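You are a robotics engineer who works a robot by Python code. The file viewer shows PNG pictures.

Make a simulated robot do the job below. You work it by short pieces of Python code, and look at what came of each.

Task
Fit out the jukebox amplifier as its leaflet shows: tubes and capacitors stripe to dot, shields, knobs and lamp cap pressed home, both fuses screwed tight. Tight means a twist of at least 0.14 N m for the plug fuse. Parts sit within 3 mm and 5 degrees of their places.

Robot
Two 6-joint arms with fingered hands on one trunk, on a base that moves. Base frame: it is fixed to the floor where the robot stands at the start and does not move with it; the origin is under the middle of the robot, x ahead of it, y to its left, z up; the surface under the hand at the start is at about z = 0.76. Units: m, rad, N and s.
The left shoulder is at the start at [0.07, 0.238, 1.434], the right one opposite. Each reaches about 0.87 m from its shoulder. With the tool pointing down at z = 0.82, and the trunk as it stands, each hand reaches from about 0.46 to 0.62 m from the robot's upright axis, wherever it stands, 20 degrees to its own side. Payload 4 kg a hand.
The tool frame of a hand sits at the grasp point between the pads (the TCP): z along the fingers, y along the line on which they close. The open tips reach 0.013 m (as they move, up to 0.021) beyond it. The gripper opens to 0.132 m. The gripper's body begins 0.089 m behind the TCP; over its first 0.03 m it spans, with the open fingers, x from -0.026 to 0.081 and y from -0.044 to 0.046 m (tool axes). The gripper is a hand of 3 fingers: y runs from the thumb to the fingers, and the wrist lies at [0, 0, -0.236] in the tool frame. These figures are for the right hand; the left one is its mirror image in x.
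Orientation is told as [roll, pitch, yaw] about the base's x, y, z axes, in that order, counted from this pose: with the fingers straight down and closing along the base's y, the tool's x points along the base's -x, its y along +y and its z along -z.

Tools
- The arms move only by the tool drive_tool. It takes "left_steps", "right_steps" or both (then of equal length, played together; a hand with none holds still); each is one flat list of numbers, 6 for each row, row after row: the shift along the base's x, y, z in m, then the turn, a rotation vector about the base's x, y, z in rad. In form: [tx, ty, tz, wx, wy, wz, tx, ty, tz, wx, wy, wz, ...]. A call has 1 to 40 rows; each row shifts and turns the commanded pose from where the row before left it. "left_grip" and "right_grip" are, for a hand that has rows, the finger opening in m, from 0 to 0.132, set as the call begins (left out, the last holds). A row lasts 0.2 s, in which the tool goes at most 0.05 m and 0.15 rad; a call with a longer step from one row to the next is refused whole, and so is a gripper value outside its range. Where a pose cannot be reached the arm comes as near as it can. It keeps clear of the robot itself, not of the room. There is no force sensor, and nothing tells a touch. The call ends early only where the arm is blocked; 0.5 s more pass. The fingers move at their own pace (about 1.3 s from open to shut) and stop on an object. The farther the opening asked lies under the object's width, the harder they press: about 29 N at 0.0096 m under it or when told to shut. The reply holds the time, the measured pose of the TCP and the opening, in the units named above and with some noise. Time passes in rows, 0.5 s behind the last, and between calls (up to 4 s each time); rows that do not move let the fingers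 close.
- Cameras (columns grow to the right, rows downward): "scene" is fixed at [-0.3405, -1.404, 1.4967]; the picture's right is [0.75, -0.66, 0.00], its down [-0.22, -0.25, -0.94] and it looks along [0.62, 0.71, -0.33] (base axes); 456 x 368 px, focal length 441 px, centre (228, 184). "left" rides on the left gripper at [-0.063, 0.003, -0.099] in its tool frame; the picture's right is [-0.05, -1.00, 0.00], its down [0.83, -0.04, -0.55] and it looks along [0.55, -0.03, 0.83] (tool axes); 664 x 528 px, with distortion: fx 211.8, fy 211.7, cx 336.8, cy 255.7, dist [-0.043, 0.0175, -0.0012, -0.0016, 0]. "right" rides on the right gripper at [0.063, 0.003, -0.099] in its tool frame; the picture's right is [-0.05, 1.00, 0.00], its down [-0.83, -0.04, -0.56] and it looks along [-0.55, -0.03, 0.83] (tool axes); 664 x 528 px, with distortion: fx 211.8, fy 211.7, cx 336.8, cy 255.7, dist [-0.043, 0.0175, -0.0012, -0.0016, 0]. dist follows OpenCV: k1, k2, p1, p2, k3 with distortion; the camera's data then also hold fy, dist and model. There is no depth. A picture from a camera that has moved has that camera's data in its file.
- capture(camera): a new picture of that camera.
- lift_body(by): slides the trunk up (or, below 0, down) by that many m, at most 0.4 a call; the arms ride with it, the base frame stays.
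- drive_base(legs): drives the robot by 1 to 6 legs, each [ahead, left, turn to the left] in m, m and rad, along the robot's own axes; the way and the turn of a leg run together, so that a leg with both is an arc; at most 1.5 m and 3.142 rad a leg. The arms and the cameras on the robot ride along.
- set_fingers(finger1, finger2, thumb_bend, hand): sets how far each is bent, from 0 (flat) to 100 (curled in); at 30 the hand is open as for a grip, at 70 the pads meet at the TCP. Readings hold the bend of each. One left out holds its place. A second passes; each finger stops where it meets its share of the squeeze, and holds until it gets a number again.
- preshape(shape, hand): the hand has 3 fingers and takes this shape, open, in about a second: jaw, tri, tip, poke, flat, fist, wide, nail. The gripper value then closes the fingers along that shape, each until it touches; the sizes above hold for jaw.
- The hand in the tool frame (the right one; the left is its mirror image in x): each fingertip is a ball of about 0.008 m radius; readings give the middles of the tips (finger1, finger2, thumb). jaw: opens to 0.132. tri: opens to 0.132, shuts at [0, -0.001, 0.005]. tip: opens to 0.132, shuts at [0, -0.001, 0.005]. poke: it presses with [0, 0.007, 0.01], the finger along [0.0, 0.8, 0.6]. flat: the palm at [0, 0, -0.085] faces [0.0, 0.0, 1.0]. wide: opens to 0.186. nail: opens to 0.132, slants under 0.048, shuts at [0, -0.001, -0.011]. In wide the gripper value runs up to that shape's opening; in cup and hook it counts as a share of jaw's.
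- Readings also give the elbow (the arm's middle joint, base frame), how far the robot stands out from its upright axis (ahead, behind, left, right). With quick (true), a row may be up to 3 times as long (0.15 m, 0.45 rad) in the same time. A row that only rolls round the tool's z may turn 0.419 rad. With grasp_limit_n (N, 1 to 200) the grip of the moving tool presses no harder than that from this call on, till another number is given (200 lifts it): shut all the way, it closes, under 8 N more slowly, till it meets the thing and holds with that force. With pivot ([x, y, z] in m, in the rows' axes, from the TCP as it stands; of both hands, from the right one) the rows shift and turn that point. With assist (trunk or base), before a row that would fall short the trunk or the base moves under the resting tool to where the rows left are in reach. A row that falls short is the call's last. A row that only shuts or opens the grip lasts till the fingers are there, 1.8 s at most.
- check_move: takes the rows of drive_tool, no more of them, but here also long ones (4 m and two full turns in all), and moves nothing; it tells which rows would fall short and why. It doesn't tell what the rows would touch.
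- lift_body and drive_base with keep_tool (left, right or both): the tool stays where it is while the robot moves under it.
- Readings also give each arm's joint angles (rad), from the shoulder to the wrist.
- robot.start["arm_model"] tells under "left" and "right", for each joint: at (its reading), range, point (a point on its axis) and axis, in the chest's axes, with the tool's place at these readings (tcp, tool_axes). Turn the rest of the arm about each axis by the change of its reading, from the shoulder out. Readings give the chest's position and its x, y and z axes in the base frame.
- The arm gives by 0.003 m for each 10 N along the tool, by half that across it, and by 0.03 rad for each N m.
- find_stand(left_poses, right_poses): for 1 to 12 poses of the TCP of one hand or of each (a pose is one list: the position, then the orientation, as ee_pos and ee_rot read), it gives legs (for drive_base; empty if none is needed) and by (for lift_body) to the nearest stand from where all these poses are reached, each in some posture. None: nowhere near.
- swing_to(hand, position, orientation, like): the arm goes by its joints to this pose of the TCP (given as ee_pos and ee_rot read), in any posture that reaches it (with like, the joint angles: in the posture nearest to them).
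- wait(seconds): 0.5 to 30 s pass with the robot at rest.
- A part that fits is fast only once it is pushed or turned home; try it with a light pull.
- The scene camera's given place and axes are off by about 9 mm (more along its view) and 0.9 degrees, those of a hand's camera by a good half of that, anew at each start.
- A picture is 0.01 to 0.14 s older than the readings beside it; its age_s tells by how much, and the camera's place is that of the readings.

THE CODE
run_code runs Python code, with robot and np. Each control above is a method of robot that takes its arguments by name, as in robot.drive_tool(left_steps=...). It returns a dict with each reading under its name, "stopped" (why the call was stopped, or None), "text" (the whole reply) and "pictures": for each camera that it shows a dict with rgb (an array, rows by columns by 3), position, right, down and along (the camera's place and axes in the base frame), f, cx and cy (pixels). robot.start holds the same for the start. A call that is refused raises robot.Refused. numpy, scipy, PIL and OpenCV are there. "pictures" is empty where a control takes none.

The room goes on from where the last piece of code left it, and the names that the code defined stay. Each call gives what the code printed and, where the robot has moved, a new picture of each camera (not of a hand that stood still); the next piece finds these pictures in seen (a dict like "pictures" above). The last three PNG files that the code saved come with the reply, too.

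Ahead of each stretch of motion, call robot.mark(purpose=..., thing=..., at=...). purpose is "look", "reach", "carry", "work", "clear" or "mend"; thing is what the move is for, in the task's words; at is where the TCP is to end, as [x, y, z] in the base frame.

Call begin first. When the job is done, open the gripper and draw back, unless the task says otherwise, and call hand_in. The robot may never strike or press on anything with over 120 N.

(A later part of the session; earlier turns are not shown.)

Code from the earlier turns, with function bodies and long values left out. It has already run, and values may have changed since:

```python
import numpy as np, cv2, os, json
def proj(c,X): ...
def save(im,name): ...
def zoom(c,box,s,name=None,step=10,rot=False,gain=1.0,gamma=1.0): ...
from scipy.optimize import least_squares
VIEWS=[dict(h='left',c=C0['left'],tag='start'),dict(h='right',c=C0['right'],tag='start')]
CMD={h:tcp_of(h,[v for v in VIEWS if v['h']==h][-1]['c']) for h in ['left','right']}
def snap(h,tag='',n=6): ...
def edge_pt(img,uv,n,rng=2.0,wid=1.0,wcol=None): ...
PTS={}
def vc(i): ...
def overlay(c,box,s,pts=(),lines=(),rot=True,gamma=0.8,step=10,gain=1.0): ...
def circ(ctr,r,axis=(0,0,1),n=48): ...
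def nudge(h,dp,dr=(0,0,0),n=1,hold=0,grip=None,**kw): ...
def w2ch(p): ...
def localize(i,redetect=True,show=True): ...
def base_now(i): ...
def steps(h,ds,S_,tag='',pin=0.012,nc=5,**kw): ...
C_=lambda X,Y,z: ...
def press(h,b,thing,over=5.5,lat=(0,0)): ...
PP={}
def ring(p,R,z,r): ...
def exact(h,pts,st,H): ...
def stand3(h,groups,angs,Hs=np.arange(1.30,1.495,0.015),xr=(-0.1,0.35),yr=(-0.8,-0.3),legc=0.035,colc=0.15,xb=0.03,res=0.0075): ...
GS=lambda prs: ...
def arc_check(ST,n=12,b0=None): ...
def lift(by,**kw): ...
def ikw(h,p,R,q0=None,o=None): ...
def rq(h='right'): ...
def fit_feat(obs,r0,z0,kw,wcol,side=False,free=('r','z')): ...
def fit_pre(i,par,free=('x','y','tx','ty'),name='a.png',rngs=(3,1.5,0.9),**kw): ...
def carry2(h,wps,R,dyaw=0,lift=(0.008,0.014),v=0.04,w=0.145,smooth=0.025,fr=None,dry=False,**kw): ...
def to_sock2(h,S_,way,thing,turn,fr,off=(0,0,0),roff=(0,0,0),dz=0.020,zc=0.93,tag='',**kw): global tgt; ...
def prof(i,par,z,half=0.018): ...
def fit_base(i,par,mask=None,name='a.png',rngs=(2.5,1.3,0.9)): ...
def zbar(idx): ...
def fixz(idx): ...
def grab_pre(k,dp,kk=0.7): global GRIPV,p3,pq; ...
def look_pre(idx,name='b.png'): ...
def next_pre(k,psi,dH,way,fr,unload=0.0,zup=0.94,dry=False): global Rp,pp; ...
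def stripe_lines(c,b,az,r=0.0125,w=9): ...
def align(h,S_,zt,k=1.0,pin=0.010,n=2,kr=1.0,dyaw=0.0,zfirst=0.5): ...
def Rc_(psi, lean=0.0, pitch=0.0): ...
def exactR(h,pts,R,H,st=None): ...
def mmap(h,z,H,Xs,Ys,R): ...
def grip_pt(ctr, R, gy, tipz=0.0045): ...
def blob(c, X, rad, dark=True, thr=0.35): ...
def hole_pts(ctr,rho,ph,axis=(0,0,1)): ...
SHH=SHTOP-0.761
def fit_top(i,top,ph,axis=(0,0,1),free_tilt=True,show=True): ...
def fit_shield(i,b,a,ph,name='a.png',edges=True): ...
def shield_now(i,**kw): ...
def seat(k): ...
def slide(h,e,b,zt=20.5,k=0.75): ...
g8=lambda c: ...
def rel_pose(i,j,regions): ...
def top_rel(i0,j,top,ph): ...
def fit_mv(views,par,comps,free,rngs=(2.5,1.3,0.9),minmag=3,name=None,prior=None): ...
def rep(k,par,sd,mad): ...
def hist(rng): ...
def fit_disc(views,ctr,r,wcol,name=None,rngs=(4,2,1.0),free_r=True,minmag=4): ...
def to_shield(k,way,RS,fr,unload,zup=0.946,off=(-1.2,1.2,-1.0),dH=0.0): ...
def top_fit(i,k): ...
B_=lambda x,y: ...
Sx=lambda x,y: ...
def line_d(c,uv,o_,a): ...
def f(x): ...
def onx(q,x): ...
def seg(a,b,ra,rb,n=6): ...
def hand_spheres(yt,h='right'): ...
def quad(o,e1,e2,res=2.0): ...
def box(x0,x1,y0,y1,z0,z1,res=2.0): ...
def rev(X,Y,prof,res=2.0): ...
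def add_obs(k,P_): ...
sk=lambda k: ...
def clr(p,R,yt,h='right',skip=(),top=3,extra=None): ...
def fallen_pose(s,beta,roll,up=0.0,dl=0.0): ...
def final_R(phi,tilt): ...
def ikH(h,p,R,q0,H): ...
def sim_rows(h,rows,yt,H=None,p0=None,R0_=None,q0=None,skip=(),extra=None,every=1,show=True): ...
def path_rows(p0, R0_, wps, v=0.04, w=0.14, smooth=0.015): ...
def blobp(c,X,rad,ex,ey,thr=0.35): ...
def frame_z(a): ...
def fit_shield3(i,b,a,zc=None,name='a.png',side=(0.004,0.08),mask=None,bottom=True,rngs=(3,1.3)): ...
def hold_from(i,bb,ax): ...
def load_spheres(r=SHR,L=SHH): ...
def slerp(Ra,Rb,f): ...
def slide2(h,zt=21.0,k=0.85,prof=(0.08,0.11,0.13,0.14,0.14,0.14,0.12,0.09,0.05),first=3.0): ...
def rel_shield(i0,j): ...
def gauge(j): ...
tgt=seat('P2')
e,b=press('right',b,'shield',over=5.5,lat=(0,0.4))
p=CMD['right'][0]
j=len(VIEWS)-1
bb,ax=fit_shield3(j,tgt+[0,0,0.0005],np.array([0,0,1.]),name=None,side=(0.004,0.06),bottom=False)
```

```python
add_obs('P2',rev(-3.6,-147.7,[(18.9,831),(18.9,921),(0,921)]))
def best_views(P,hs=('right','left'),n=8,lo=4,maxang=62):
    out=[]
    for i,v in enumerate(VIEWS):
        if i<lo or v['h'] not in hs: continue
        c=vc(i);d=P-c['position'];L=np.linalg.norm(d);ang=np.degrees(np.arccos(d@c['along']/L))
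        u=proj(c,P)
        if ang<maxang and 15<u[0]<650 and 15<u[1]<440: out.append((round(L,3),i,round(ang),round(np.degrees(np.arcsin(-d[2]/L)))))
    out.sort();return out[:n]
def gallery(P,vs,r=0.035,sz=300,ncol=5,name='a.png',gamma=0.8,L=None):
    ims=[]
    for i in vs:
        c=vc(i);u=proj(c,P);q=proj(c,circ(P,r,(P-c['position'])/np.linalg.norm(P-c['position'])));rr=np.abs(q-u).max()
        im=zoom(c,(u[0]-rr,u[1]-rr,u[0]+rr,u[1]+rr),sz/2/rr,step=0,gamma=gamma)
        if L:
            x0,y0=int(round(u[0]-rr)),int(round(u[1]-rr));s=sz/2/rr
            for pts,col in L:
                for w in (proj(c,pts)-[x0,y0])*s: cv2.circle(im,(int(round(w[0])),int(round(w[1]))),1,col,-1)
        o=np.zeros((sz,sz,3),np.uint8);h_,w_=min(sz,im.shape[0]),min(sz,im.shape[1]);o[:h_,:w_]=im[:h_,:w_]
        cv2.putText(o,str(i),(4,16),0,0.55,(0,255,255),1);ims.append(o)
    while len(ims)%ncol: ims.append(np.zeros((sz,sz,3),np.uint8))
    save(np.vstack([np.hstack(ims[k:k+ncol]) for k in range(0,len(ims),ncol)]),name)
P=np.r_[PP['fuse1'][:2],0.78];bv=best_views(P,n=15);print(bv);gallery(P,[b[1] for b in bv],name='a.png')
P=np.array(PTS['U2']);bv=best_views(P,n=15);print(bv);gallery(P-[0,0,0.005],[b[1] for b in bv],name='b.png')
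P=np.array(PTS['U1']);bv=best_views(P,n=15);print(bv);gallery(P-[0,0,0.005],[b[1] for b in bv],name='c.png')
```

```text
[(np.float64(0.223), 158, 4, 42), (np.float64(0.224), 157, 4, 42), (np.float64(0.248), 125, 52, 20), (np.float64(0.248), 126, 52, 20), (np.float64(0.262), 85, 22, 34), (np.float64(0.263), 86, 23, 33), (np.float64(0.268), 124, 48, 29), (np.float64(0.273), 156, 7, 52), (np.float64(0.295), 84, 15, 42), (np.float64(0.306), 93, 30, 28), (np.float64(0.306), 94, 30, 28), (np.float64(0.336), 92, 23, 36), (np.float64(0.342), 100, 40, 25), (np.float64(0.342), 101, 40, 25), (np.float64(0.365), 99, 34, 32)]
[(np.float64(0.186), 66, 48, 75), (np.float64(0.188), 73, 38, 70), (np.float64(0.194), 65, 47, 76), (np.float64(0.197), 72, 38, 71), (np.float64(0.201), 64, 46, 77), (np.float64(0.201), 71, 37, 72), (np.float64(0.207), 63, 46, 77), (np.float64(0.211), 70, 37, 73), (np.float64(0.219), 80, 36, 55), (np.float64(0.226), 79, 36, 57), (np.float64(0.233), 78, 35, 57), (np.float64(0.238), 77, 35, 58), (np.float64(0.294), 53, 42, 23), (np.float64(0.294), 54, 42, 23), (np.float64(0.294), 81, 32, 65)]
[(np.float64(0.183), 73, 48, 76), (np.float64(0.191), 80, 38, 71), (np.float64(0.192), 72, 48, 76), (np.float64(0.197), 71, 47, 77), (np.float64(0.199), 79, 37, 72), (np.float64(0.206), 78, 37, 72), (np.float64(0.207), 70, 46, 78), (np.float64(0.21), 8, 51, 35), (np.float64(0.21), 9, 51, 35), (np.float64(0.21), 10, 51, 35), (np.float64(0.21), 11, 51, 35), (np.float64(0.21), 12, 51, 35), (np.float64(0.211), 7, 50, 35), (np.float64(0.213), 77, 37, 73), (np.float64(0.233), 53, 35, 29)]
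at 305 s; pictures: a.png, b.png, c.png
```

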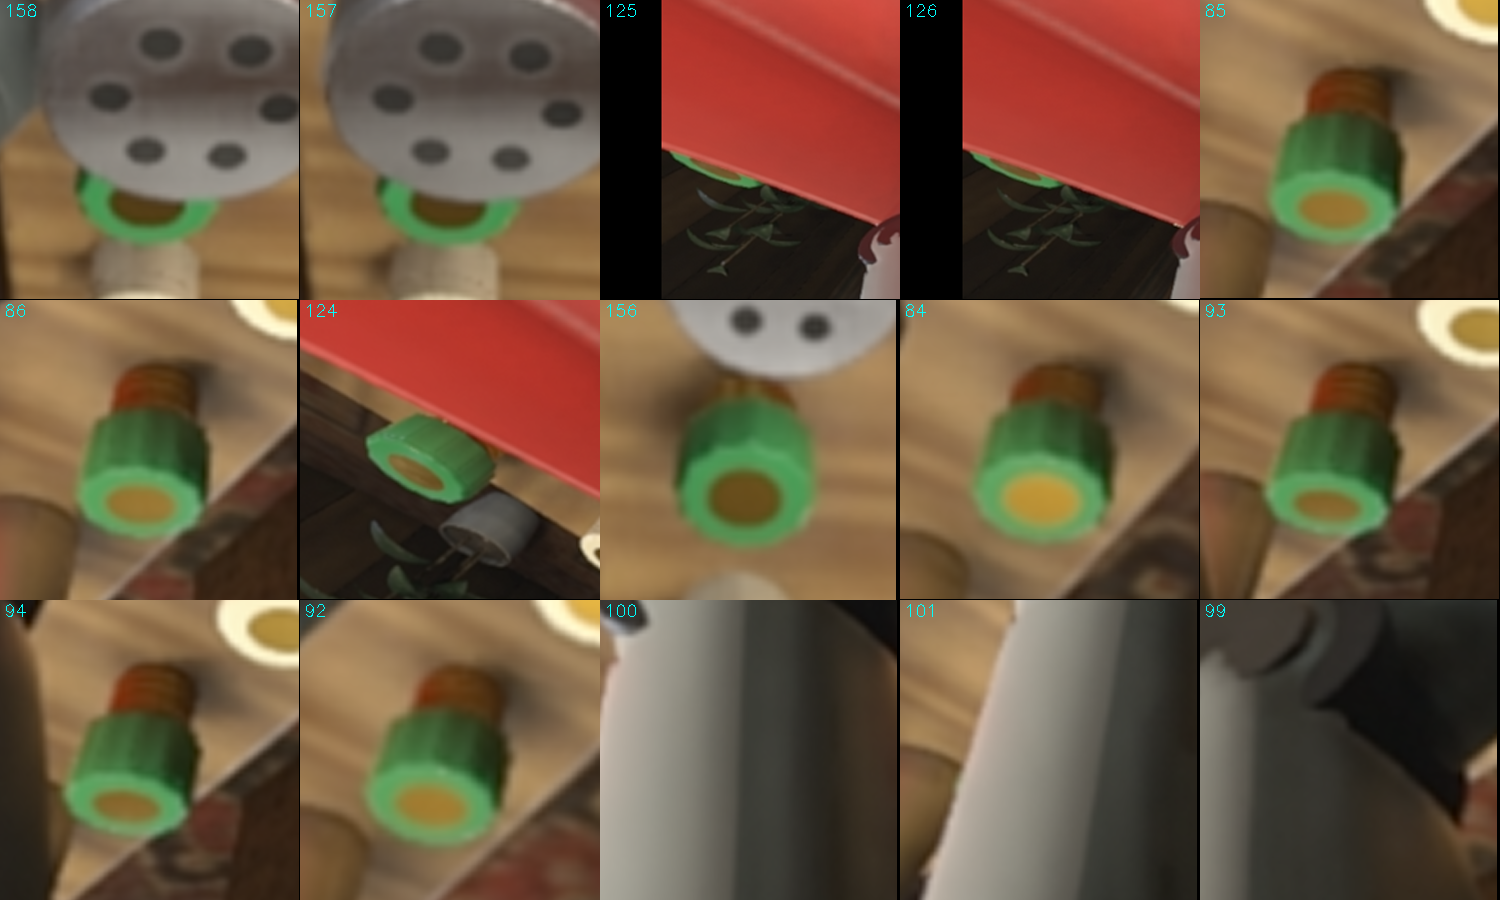

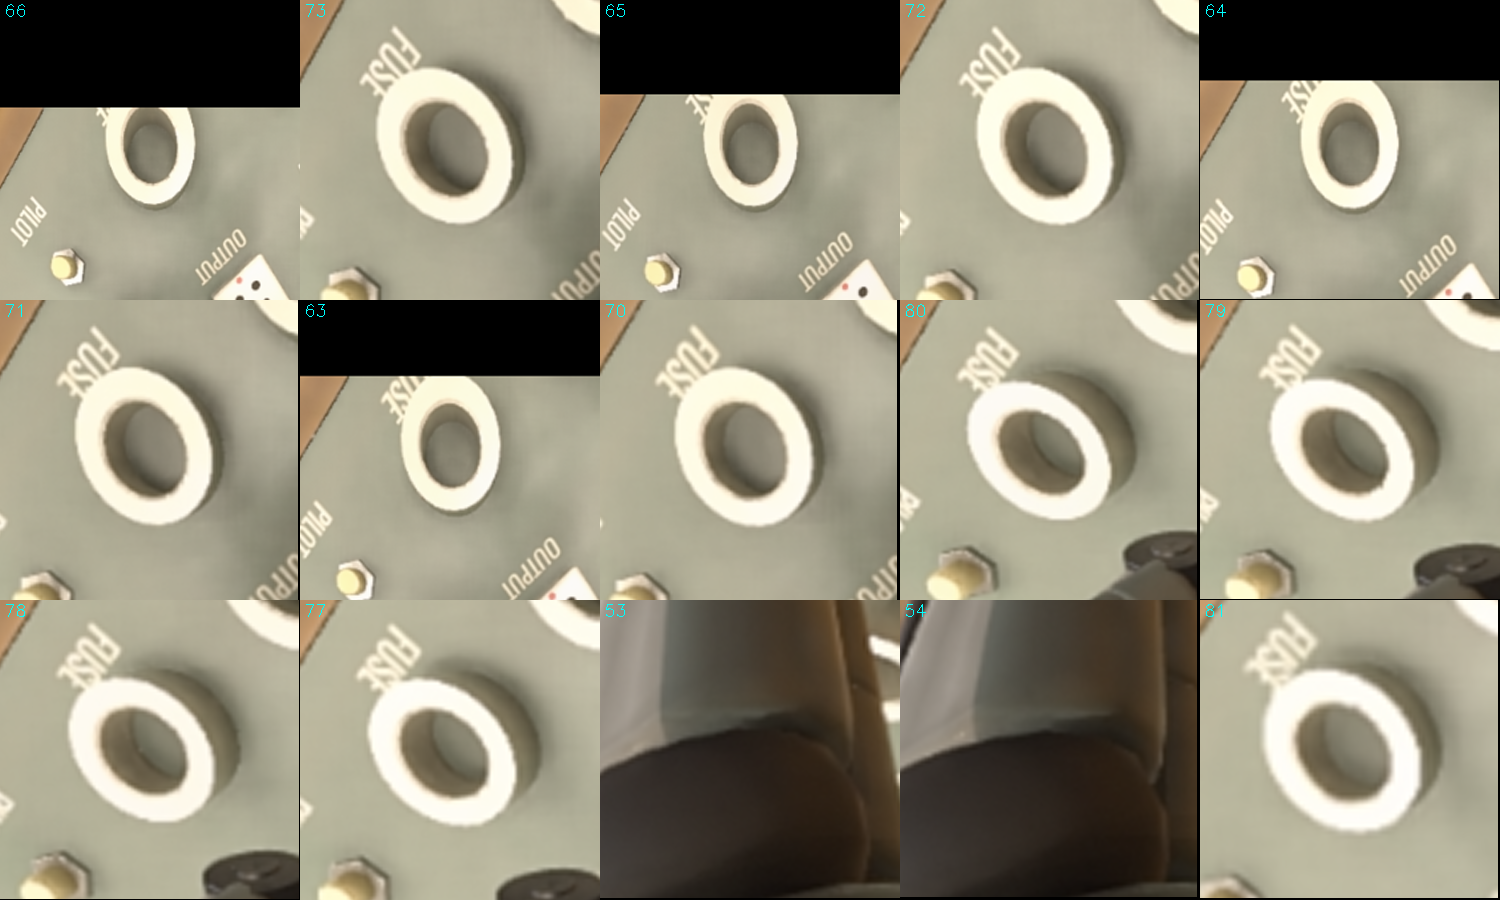

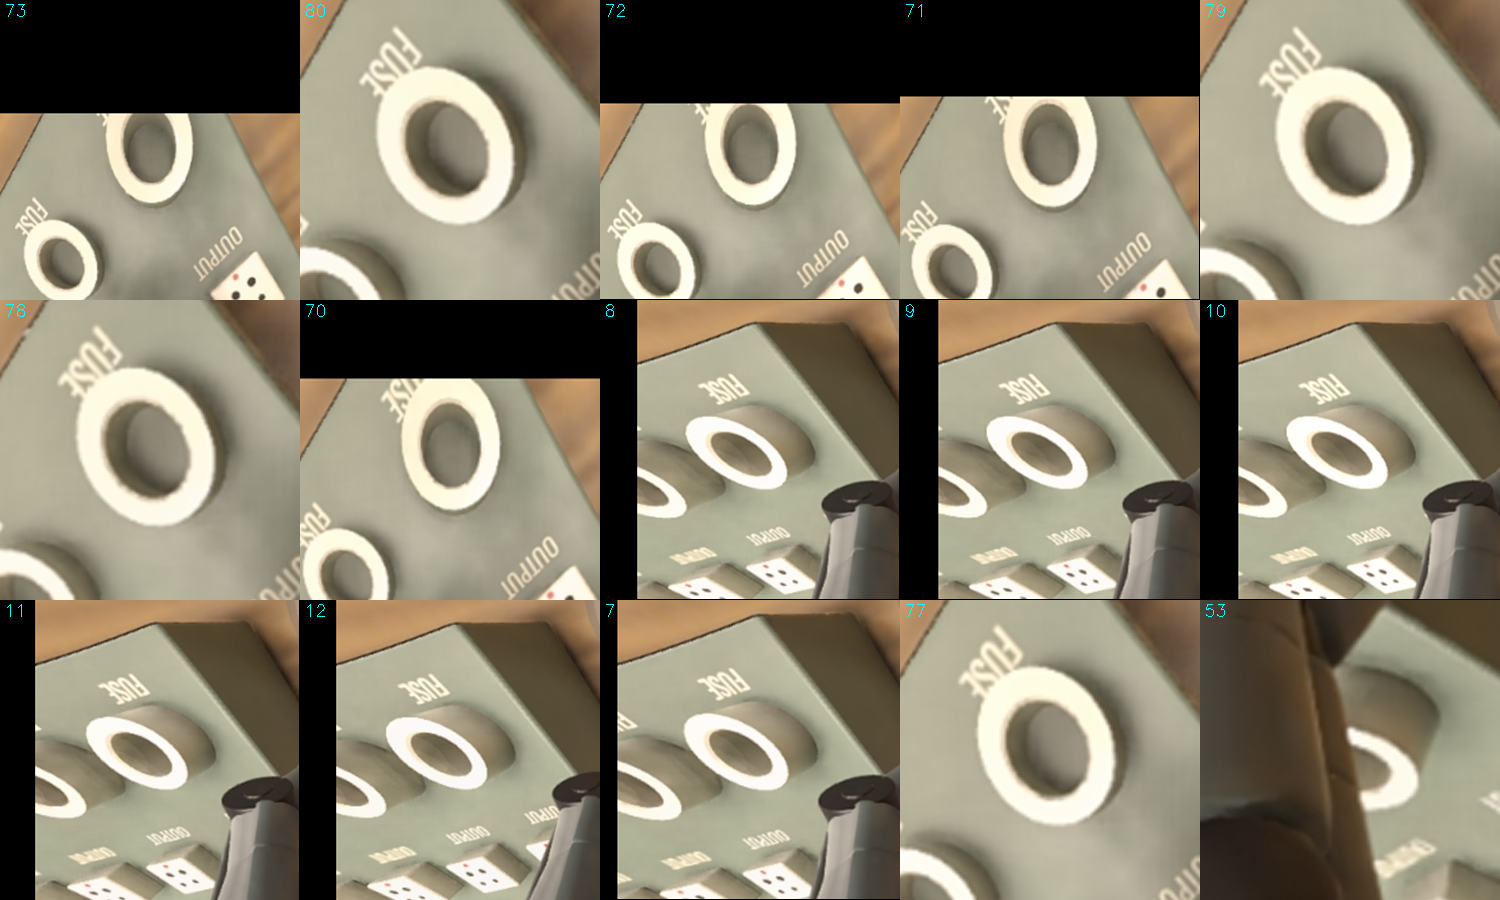

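```python
def rev_feats(c,q,feats,org=None):
    # q: dict with x,y,z (origin), tx,ty and sizes. feats: (kind,rname,z0name[,z1name],opts); heights are counted along the axis from the origin
    val=lambda s:(q[s] if s in q else eval(s,{},q)) if isinstance(s,str) else s
    o=np.array([q['x'],q['y'],q['z']]);a=np.array([q.get('tx',0),q.get('ty',0),1.]);a/=np.linalg.norm(a)
    d=c['position']-o;dh=d-a*(d@a);D=np.linalg.norm(dh);e1=dh/D;e2=np.cross(a,e1);U=[];N=[];G=[];W=[]
    for n,f in enumerate(feats):
        r=val(f[1])
        if f[0]=='side':
            if D<r*1.05: continue
            zs=np.linspace(val(f[2]),val(f[3]),5);th=np.arccos(min(r/D,1))
            for sg in (1,-1):
                rd=np.cos(th)*e1+sg*np.sin(th)*e2;P_=o+r*rd+np.outer(zs,a);uv=proj(c,P_);tg=proj(c,P_+a*1e-4)-uv;nn=np.c_[tg[:,1],-tg[:,0]];nn/=np.linalg.norm(nn,axis=1,keepdims=True)
                nn*=np.sign(((proj(c,P_+rd*1e-4)-uv)*nn).sum(1))[:,None];U.append(uv);N.append(nn);G+=[n]*len(zs);W.append(P_)
        else:
            arc=f[3] if len(f)>3 and f[3] else (0,360);m=max(5,int((arc[1]-arc[0])/11));t=np.radians(np.linspace(arc[0],arc[1],m,endpoint=arc[1]-arc[0]<360))
            rd=np.outer(np.cos(t),e1)+np.outer(np.sin(t),e2);P_=o+a*val(f[2])+r*rd;uv=proj(c,P_);tg=proj(c,P_+1e-4*np.cross(a,rd))-uv;nn=np.c_[tg[:,1],-tg[:,0]];nn/=np.linalg.norm(nn,axis=1,keepdims=True)
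            nn*=np.sign(((proj(c,P_+rd*1e-4)-uv)*nn).sum(1))[:,None];U.append(uv);N.append(nn);G+=[n]*len(t);W.append(P_)
    return np.concatenate(U),np.concatenate(N),np.array(G),np.concatenate(W)
def fit_rev(views,q0,free,feats,rngs=(3,1.5,1.0),shift=0.0,prior={},minmag=4,name='a.png',mask=None,quiet=False,sz=300):
    # shift: sigma (px) of a free picture shift for each view
    cs=[vc(i) for i in views];nf=len(free);x=np.r_[[q0[k] for k in free],np.zeros(2*len(cs) if shift else 0)];Q=lambda x:dict(q0,**dict(zip(free,x[:nf])))
    sh=lambda x,k:x[nf+2*k:nf+2*k+2]*1e3 if shift else 0
    for rng in rngs:
        E=[]
        for k,c in enumerate(cs):
            uv,nn,G,W=rev_feats(c,Q(x),feats);uv=uv+sh(x,k)
            es=[edge_pt(c['rgb'],u,n_,rng,0.7,feats[g][4] if len(feats[g])>4 else None) if (np.all(np.isfinite(u)) and 4<u[0]<660 and 4<u[1]<524) else (np.zeros(2),0,False) for u,n_,g in zip(uv,nn,G)]
            ok=np.array([e[2] and e[1]>minmag for e in es])
            if mask: ok&=mask(views[k],uv,G,W)
            E.append((np.array([e[0] for e in es]),nn,ok,G))
        def f(x):
            q=Q(x);r=[((ep-rev_feats(c,q,feats)[0]-sh(x,k))*nn).sum(1)[ok]/0.2 for k,(c,(ep,nn,ok,G)) in enumerate(zip(cs,E))]
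            return np.concatenate(r+[[(q[k]-q0[k])/prior.get(k,0.02 if k[0]!='t' else 0.1) for k in free]]+([x[nf:]*1e3/shift*3] if shift else []))
        o=least_squares(f,x,loss='cauchy',x_scale=0.001);x=o.x
    sd=np.sqrt(np.diag(np.linalg.pinv(o.jac.T@o.jac)));q=Q(x)
    if not quiet:
        print('  ',' '.join('%s %.2f(%.2f)'%(k,q[k]*1e3,s_*1e3) for k,s_ in zip(free,sd)),'| mad %.2f'%(np.median(abs(o.fun))*0.2),[int(e[2].sum()) for e in E],(x[nf:]*1e3).round(1) if shift else '')
    if name:
        ims=[]
        for k,(c,(ep,nn,ok,G)) in enumerate(list(zip(cs,E))[:10]):
            uv=rev_feats(c,q,feats)[0]+sh(x,k);m=(np.nanmin(uv,0)+np.nanmax(uv,0))/2;rr=int((np.nanmax(uv,0)-np.nanmin(uv,0)).max()/2*1.25+4);m=m.round();S_=sz if len(cs)>2 else 640
            im=overlay(c,(m[0]-rr,m[1]-rr,m[0]+rr,m[1]+rr),S_/2/rr,[(uv,(0,255,255)),(ep[ok],(255,0,255))],[],step=0);o_=np.zeros((S_,S_,3),np.uint8);h_,w_=min(S_,im.shape[0]),min(S_,im.shape[1]);o_[:h_,:w_]=im[:h_,:w_];ims.append(o_)
        nc=min(5,len(ims))
        while len(ims)%nc: ims.append(np.zeros_like(ims[0]))
        save(np.vstack([np.hstack(ims[k:k+nc]) for k in range(0,len(ims),nc)]),name)
    return q
GRN=np.array([0.8,-1.0,0.2])  # leaving green
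FZ=[('circ','rd',0,None,-GRN),('circ','rh',0,(110,250),GRN),('side','rh',-0.003,'-hh+0.003',GRN),('circ','rh','-hh',(-65,65),GRN),('side','rt','-H+0.002','-H+0.006'),('circ','rt','-H',(-65,65))]
q0=dict(x=PP['fuse1'][0],y=PP['fuse1'][1],z=0.7971,rd=0.0092,rh=0.016,hh=0.018,rt=0.0105,H=0.036)
qf=fit_rev([84,85,86,92,93,94,156],q0,list(q0),FZ,shift=0.7,name='a.png')
qU={}
for k,vs in (('U1',[77,78,79,80,81,8,12,53]),('U2',[70,71,72,73,77,78,79,80,81,63])):
    HZ=[('circ','ro',0,None,(-.33,-.33,-.33)),('circ','ri',0,None,(.33,.33,.33))]
    q0=dict(x=PTS[k][0],y=PTS[k][1],z=PTS[k][2],ro=0.020,ri=0.0125)
    qU[k]=fit_rev([v for v in vs if v!=53],q0,list(q0),HZ,shift=0.3,name='b.png' if k=='U1' else 'c.png');print(w2ch([qU[k]['x'],qU[k]['y'],qU[k]['z']]))
```

```text
x 553.85(0.32) y -796.07(0.21) z 795.77(0.21) rd 8.43(0.03) rh 14.96(0.06) hh 17.05(0.09) rt 11.56(0.05) H 34.14(0.11) | mad 0.11 [81, 83, 83, 84, 86, 86, 79] [ 1.   0.7 -0.2  1.6  1.4  0.   0.6  1.1  0.1 -0.1  0.  -0.1 -2.   0.1]
   x 533.72(0.07) y 65.21(0.07) z 848.96(0.14) ro 20.23(0.02) ri 12.39(0.02) | mad 0.15 [63, 62, 64, 64, 64, 46, 45] [-0.  -0.  -0.1  0.   0.   0.  -0.  -0.  -0.   0.   0.   1.4  0.   1.5]
[-0.08898322  0.18264202  0.84896312]
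   x 521.87(0.06) y -3.72(0.06) z 850.03(0.18) ro 20.11(0.03) ri 12.37(0.02) | mad 0.19 [64, 64, 64, 64, 63, 63, 63, 64, 64, 59] [-0.  -0.   0.   0.   0.  -0.  -0.   0.  -0.  -0.  -0.1  0.  -0.1  0.   0.  -0.   0.  -0.   0.2  0. ]
[-0.08881535  0.11269926  0.85003027]
at 305 s; pictures: a.png, b.png, c.png
```

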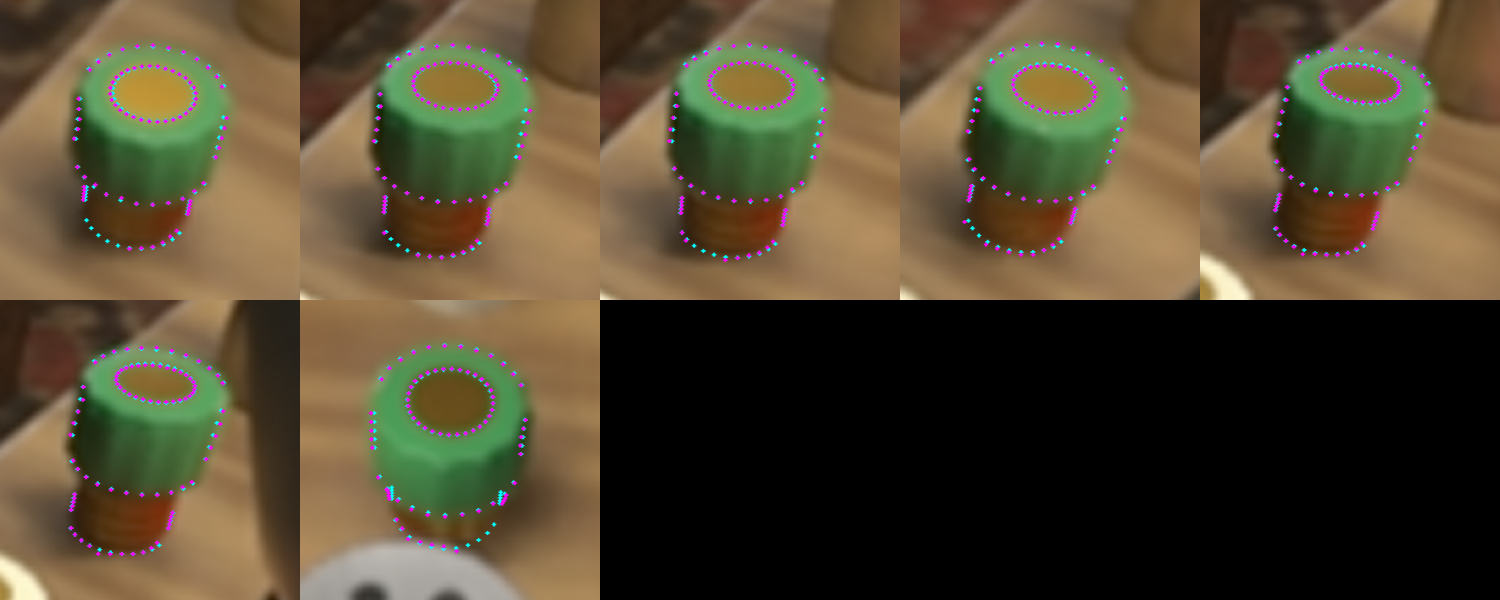

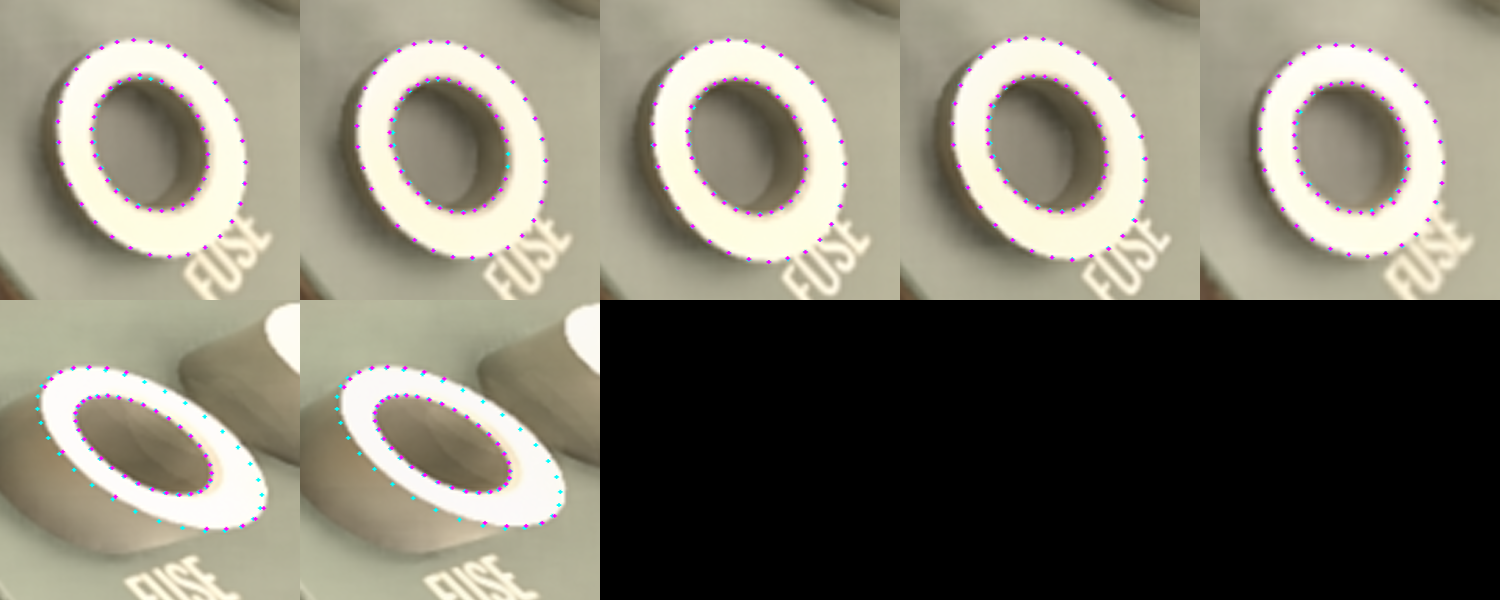

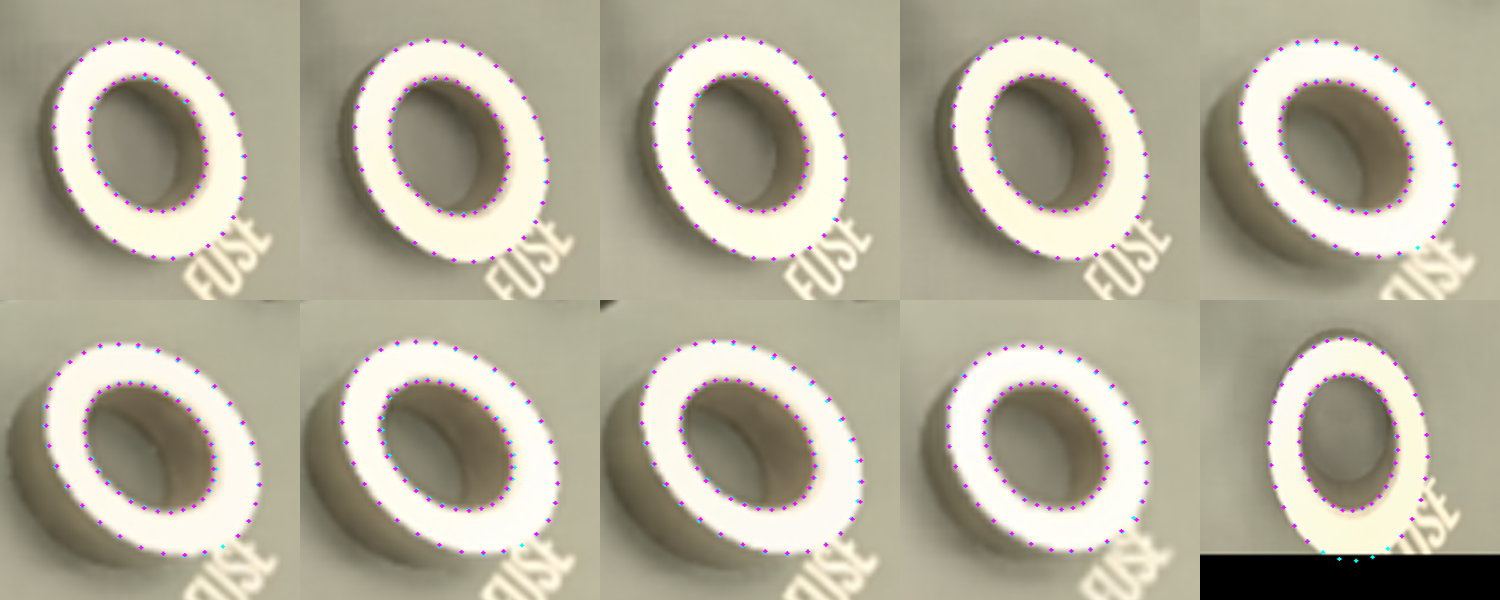

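```python
PI0=C_(-89,42,842);print(PI0)
bv=best_views(PI0,n=60);print([(b[1],b[3]) for b in bv]);gallery(PI0,[58,59,63,66,70,73,77,80,128,131,142,145,160,163,55],r=0.02,name='a.png')
S0=C_(-89,-133,842);bv=best_views(S0,n=60);print([(b[1],b[3]) for b in bv]);gallery(S0,[b[1] for b in bv][:45:3],r=0.02,name='b.png')
P=PP['lamp']-[0,0,0.006];bv=best_views(P,n=40);print([(b[1],b[3]) for b in bv]);gallery(P,[b[1] for b in bv][:30:2],r=0.025,name='c.png')
```

```text
(np.float64(0.5095399974100909), np.float64(-0.07333265505397464), np.float64(842.0))
[]
Traceback (most recent call last):
  File "code247", line 3, in <module>
    bv=best_views(PI0,n=60);print([(b[1],b[3]) for b in bv]);gallery(PI0,[58,59,63,66,70,73,77,80,128,131,142,145,160,163,55],r=0.02,name='a.png')
                                                             ~~~~~~~^^^^^^^^^^^^^^^^^^^^^^^^^^^^^^^^^^^^^^^^^^^^^^^^^^^^^^^^^^^^^^^^^^^^^^^^^^^^^^
  File "code244", line 15, in gallery
    im=zoom(c,(u[0]-rr,u[1]-rr,u[0]+rr,u[1]+rr),sz/2/rr,step=0,gamma=gamma)
  File "code3", line 6, in zoom
    x0,y0,x1,y1=[int(round(v)) for v in box]
                     ~~~~~^^^
ValueError: cannot convert float NaN to integer
at 305 s; pictures: none, as the robot has not moved
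```

```python
PI0=np.array(C_(-89,42,0.842));print(PI0)
bv=best_views(PI0,n=60);print([(b[1],b[3]) for b in bv]);gallery(PI0,[58,59,63,66,70,73,77,80,128,131,142,145,160,163,55],r=0.02,name='a.png')
S0=np.array(C_(-89,-133,0.842));bv=best_views(S0,n=60);print([(b[1],b[3]) for b in bv]);gallery(S0,[b[1] for b in bv][:45:3],r=0.02,name='b.png')
P=PP['lamp']-[0,0,0.006];bv=best_views(P,n=40);print([(b[1],b[3]) for b in bv]);gallery(P,[b[1] for b in bv][:30:2],r=0.025,name='c.png')
```

```text
[ 0.50954    -0.07333266  0.842     ]
[(58, 76), (59, 76), (66, 71), (57, 77), (56, 77), (65, 72), (55, 77), (64, 73), (63, 73), (73, 56), (72, 57), (71, 58), (50, 77), (106, 38), (70, 59), (105, 39), (104, 40), (103, 41), (102, 41), (25, 58), (80, 44), (115, 35), (116, 35), (119, 35), (79, 46), (117, 35), (118, 35), (120, 35), (121, 34), (98, 32), (107, 47), (78, 47), (97, 33), (114, 37), (96, 34), (77, 48), (113, 38), (112, 38), (95, 36), (4, 61), (163, 29), (164, 29), (90, 27), (91, 27), (162, 31), (89, 28), (160, 33), (161, 32), (88, 29), (81, 55), (87, 30), (111, 48), (140, 20), (150, 20), (151, 20), (152, 20), (153, 20), (154, 20), (155, 20), (131, 20)]
[(106, 71), (98, 65), (105, 72), (97, 66), (104, 72), (96, 67), (103, 73), (102, 72), (116, 61), (115, 61), (117, 61), (119, 61), (121, 61), (118, 61), (120, 61), (95, 68), (90, 51), (91, 52), (114, 63), (89, 53), (113, 64), (112, 64), (164, 51), (163, 51), (88, 54), (140, 36), (153, 37), (136, 37), (139, 37), (142, 37), (144, 37), (150, 37), (151, 37), (152, 37), (154, 37), (155, 37), (131, 37), (132, 37), (135, 37), (137, 37), (138, 37), (141, 37), (149, 38), (133, 37), (143, 37), (87, 55), (134, 38), (148, 38), (107, 76), (162, 53), (147, 40), (130, 39), (146, 41), (161, 55), (129, 41), (160, 55), (128, 41), (145, 43), (47, 52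), (46, 52)]
[(48, 60), (49, 60), (38, 58), (39, 58), (47, 61), (46, 61), (45, 61), (37, 58), (44, 62), (36, 59), (35, 59), (43, 62), (34, 60), (115, 46), (116, 46), (121, 46), (117, 46), (118, 46), (119, 46), (120, 46), (106, 44), (105, 44), (114, 48), (104, 45), (19, 54), (20, 54), (21, 54), (113, 48), (103, 46), (112, 49), (102, 46), (163, 43), (164, 43), (18, 55), (16, 55), (15, 56), (17, 55), (162, 45), (14, 56), (98, 39)]
at 305 s; pictures: a.png, b.png, c.png
```

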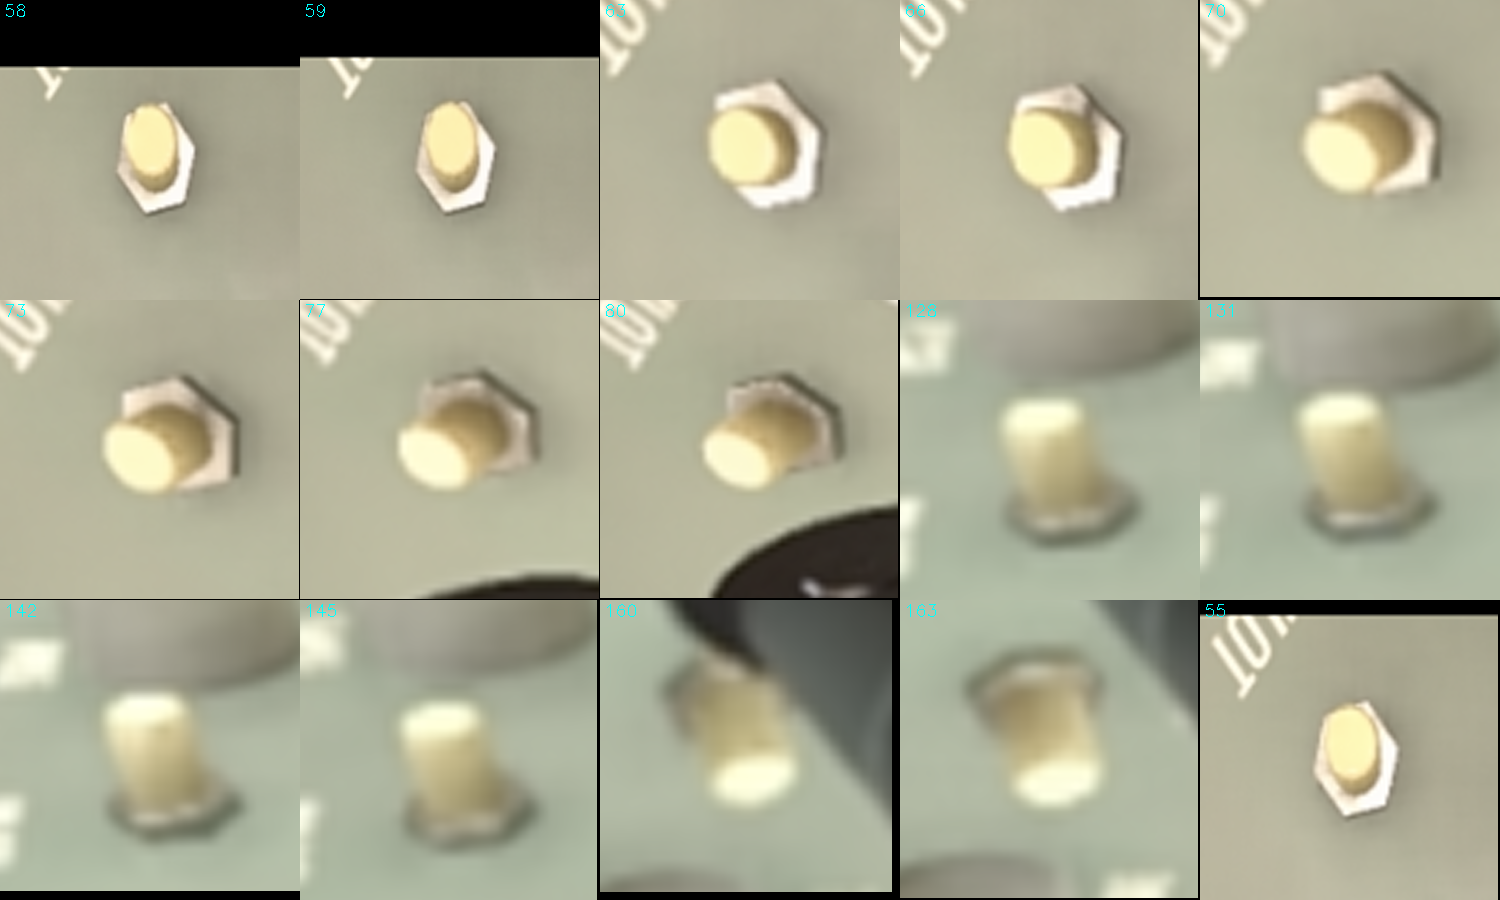

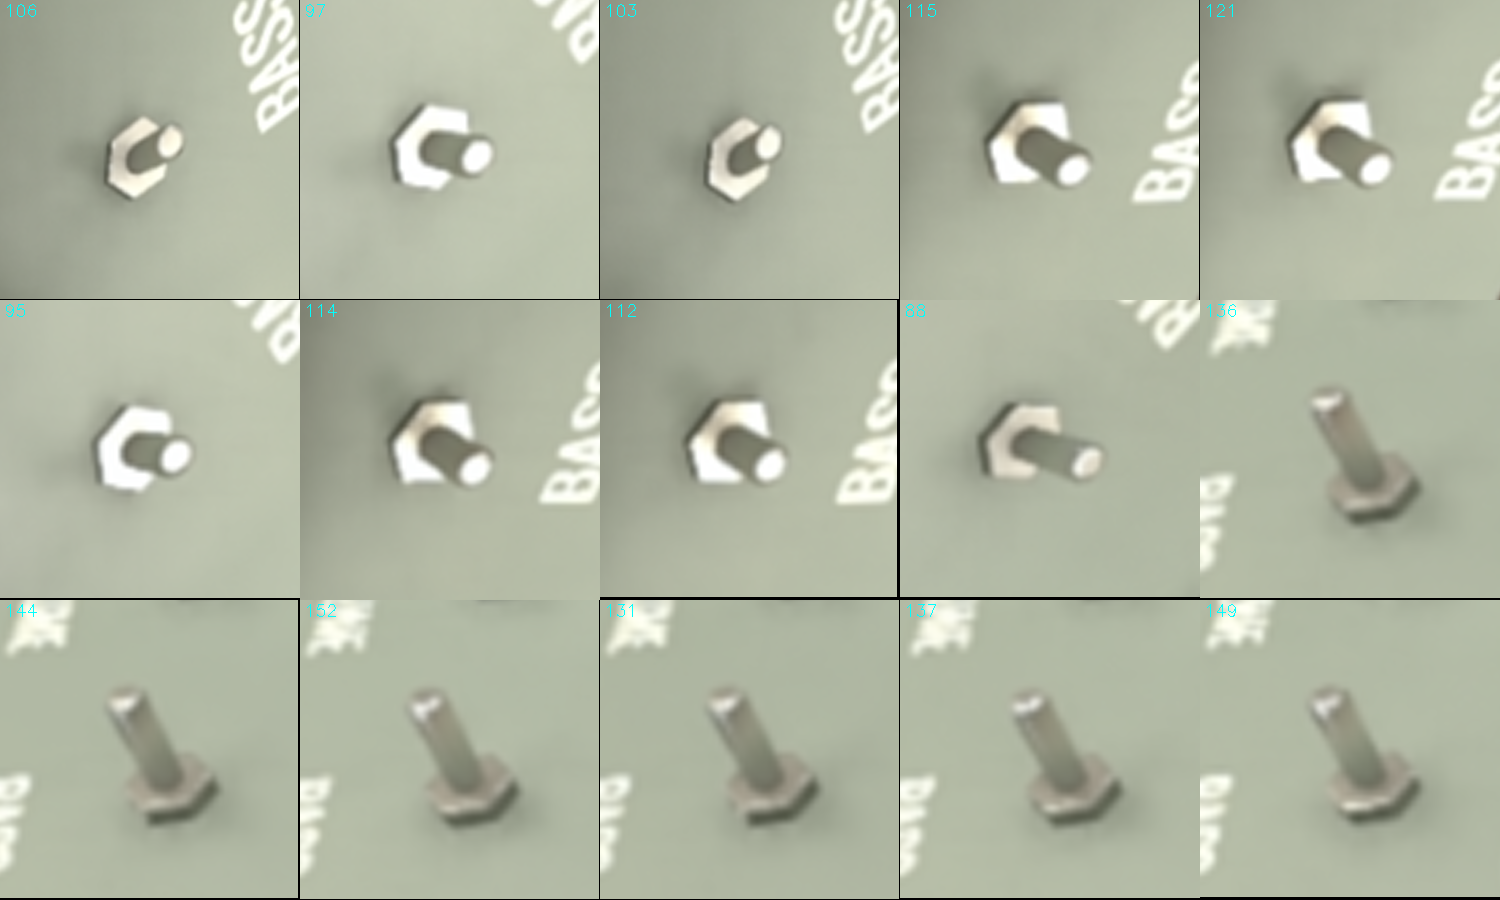

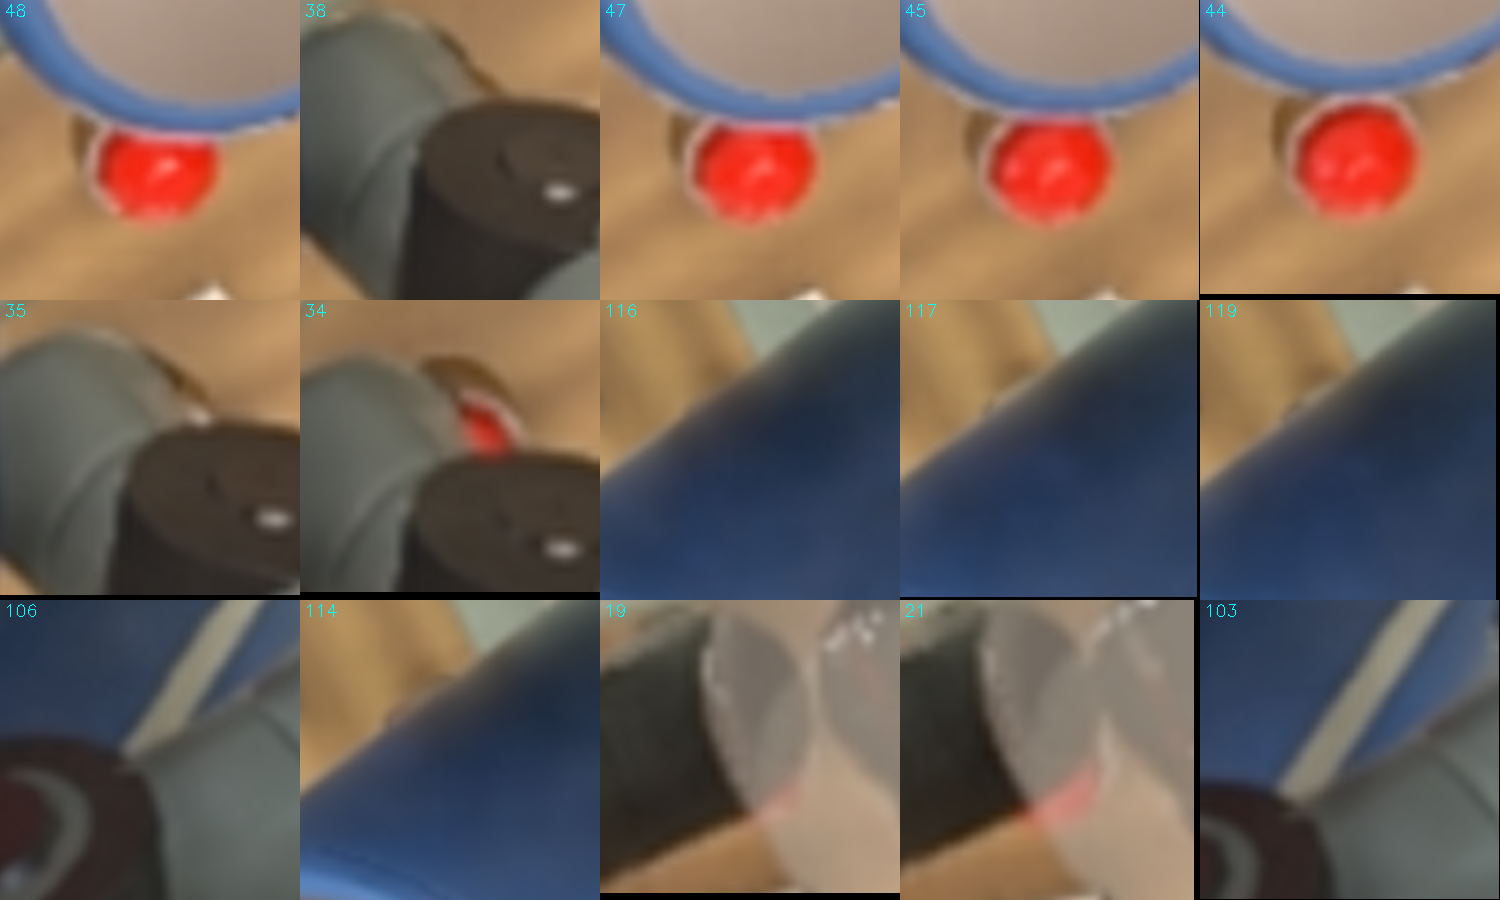

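```python
DK=(-.33,-.33,-.33)
PZ=[('circ','r0',0,(100,260),DK),('side','r',-0.002,-0.008,(-0.5,-0.2,0.8))]
p_=C_(-89,42.5,0.847);q0=dict(x=p_[0],y=p_[1],z=0.847,r0=0.0055,r=0.006)
qPI=fit_rev([63,66,70,73,77,80,131,145,163,106],q0,list(q0),PZ,shift=0.3,name='a.png');print(w2ch([qPI['x'],qPI['y'],qPI['z']])*1e3)
qS={}
SZ=[('circ','r0',0,None,DK)]
for k,Y,vs in (('V',-68,[102,104,106,98,96,90,88,115,112,159]),('B',-133,[102,104,106,98,96,90,88,115,112,164]),('T',-198,[98,96,90,88,115,112,164,160,159,107])):
    p_=C_(-89,Y,0.851);q0=dict(x=p_[0],y=p_[1],z=0.851,r0=0.0024)
    # coarse start from bright blobs
    qS[k]=fit_rev(vs,q0,list(q0),SZ,rngs=(3,2,1.2,0.8),shift=0.3,name={'V':'b.png','B':None,'T':'c.png'}[k],minmag=8);print(k,w2ch([qS[k]['x'],qS[k]['y'],qS[k]['z']])*1e3)
```

```text
x 509.80(0.07) y -72.69(0.09) z 847.13(0.17) r0 5.26(0.07) r 5.92(0.03) | mad 0.10 [24, 22, 24, 24, 24, 24, 24, 24, 24, 20] [ 0.  -0.  -0.   0.  -0.  -0.   0.1 -0.   0.1  0.   0.2  0.1 -0.1 -0.1 -0.   0.   0.1  0.2  0.1 -0.1]
[-88.85179337  42.67768007 847.12616617]
   x 490.68(0.05) y -181.36(0.12) z 851.78(0.15) r0 1.97(0.01) | mad 0.10 [32, 32, 32, 25, 28, 22, 22, 32, 32, 32] [ 0.   0.   0.   0.   0.1 -0.  -0.1  0.  -0.2  0.   0.   0.   0.  -0.1 -0.1  0.   0.  -0.1 -0.  -0.2]
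V [-89.01598631 -67.66184173 851.78160519]
   x 479.61(0.04) y -245.34(0.04) z 851.83(0.10) r0 2.04(0.01) | mad 0.10 [32, 32, 32, 32, 32, 32, 32, 32, 32, 32] [ 0.   0.   0.   0.   0.2 -0.  -0.   0.1 -0.1 -0.  -0.  -0.  -0.1  0.   0.   0.   0.   0.   0.1  0. ]
B [ -88.93313857 -132.59098702  851.82518975]
   x 468.44(0.05) y -309.36(0.04) z 851.59(0.17) r0 2.01(0.01) | mad 0.09 [32, 32, 32, 32, 0, 0, 32, 32, 32, 0] [ 0.1  0.1 -0.  -0.   0.  -0.  -0.1  0.   0.  -0.  -0.   0.   0.2  0.   0.  -0.1 -0.  -0.   0.   0. ]
T [ -88.93243621 -197.57945546  851.58513597]
at 305 s; pictures: a.png, b.png, c.png
```

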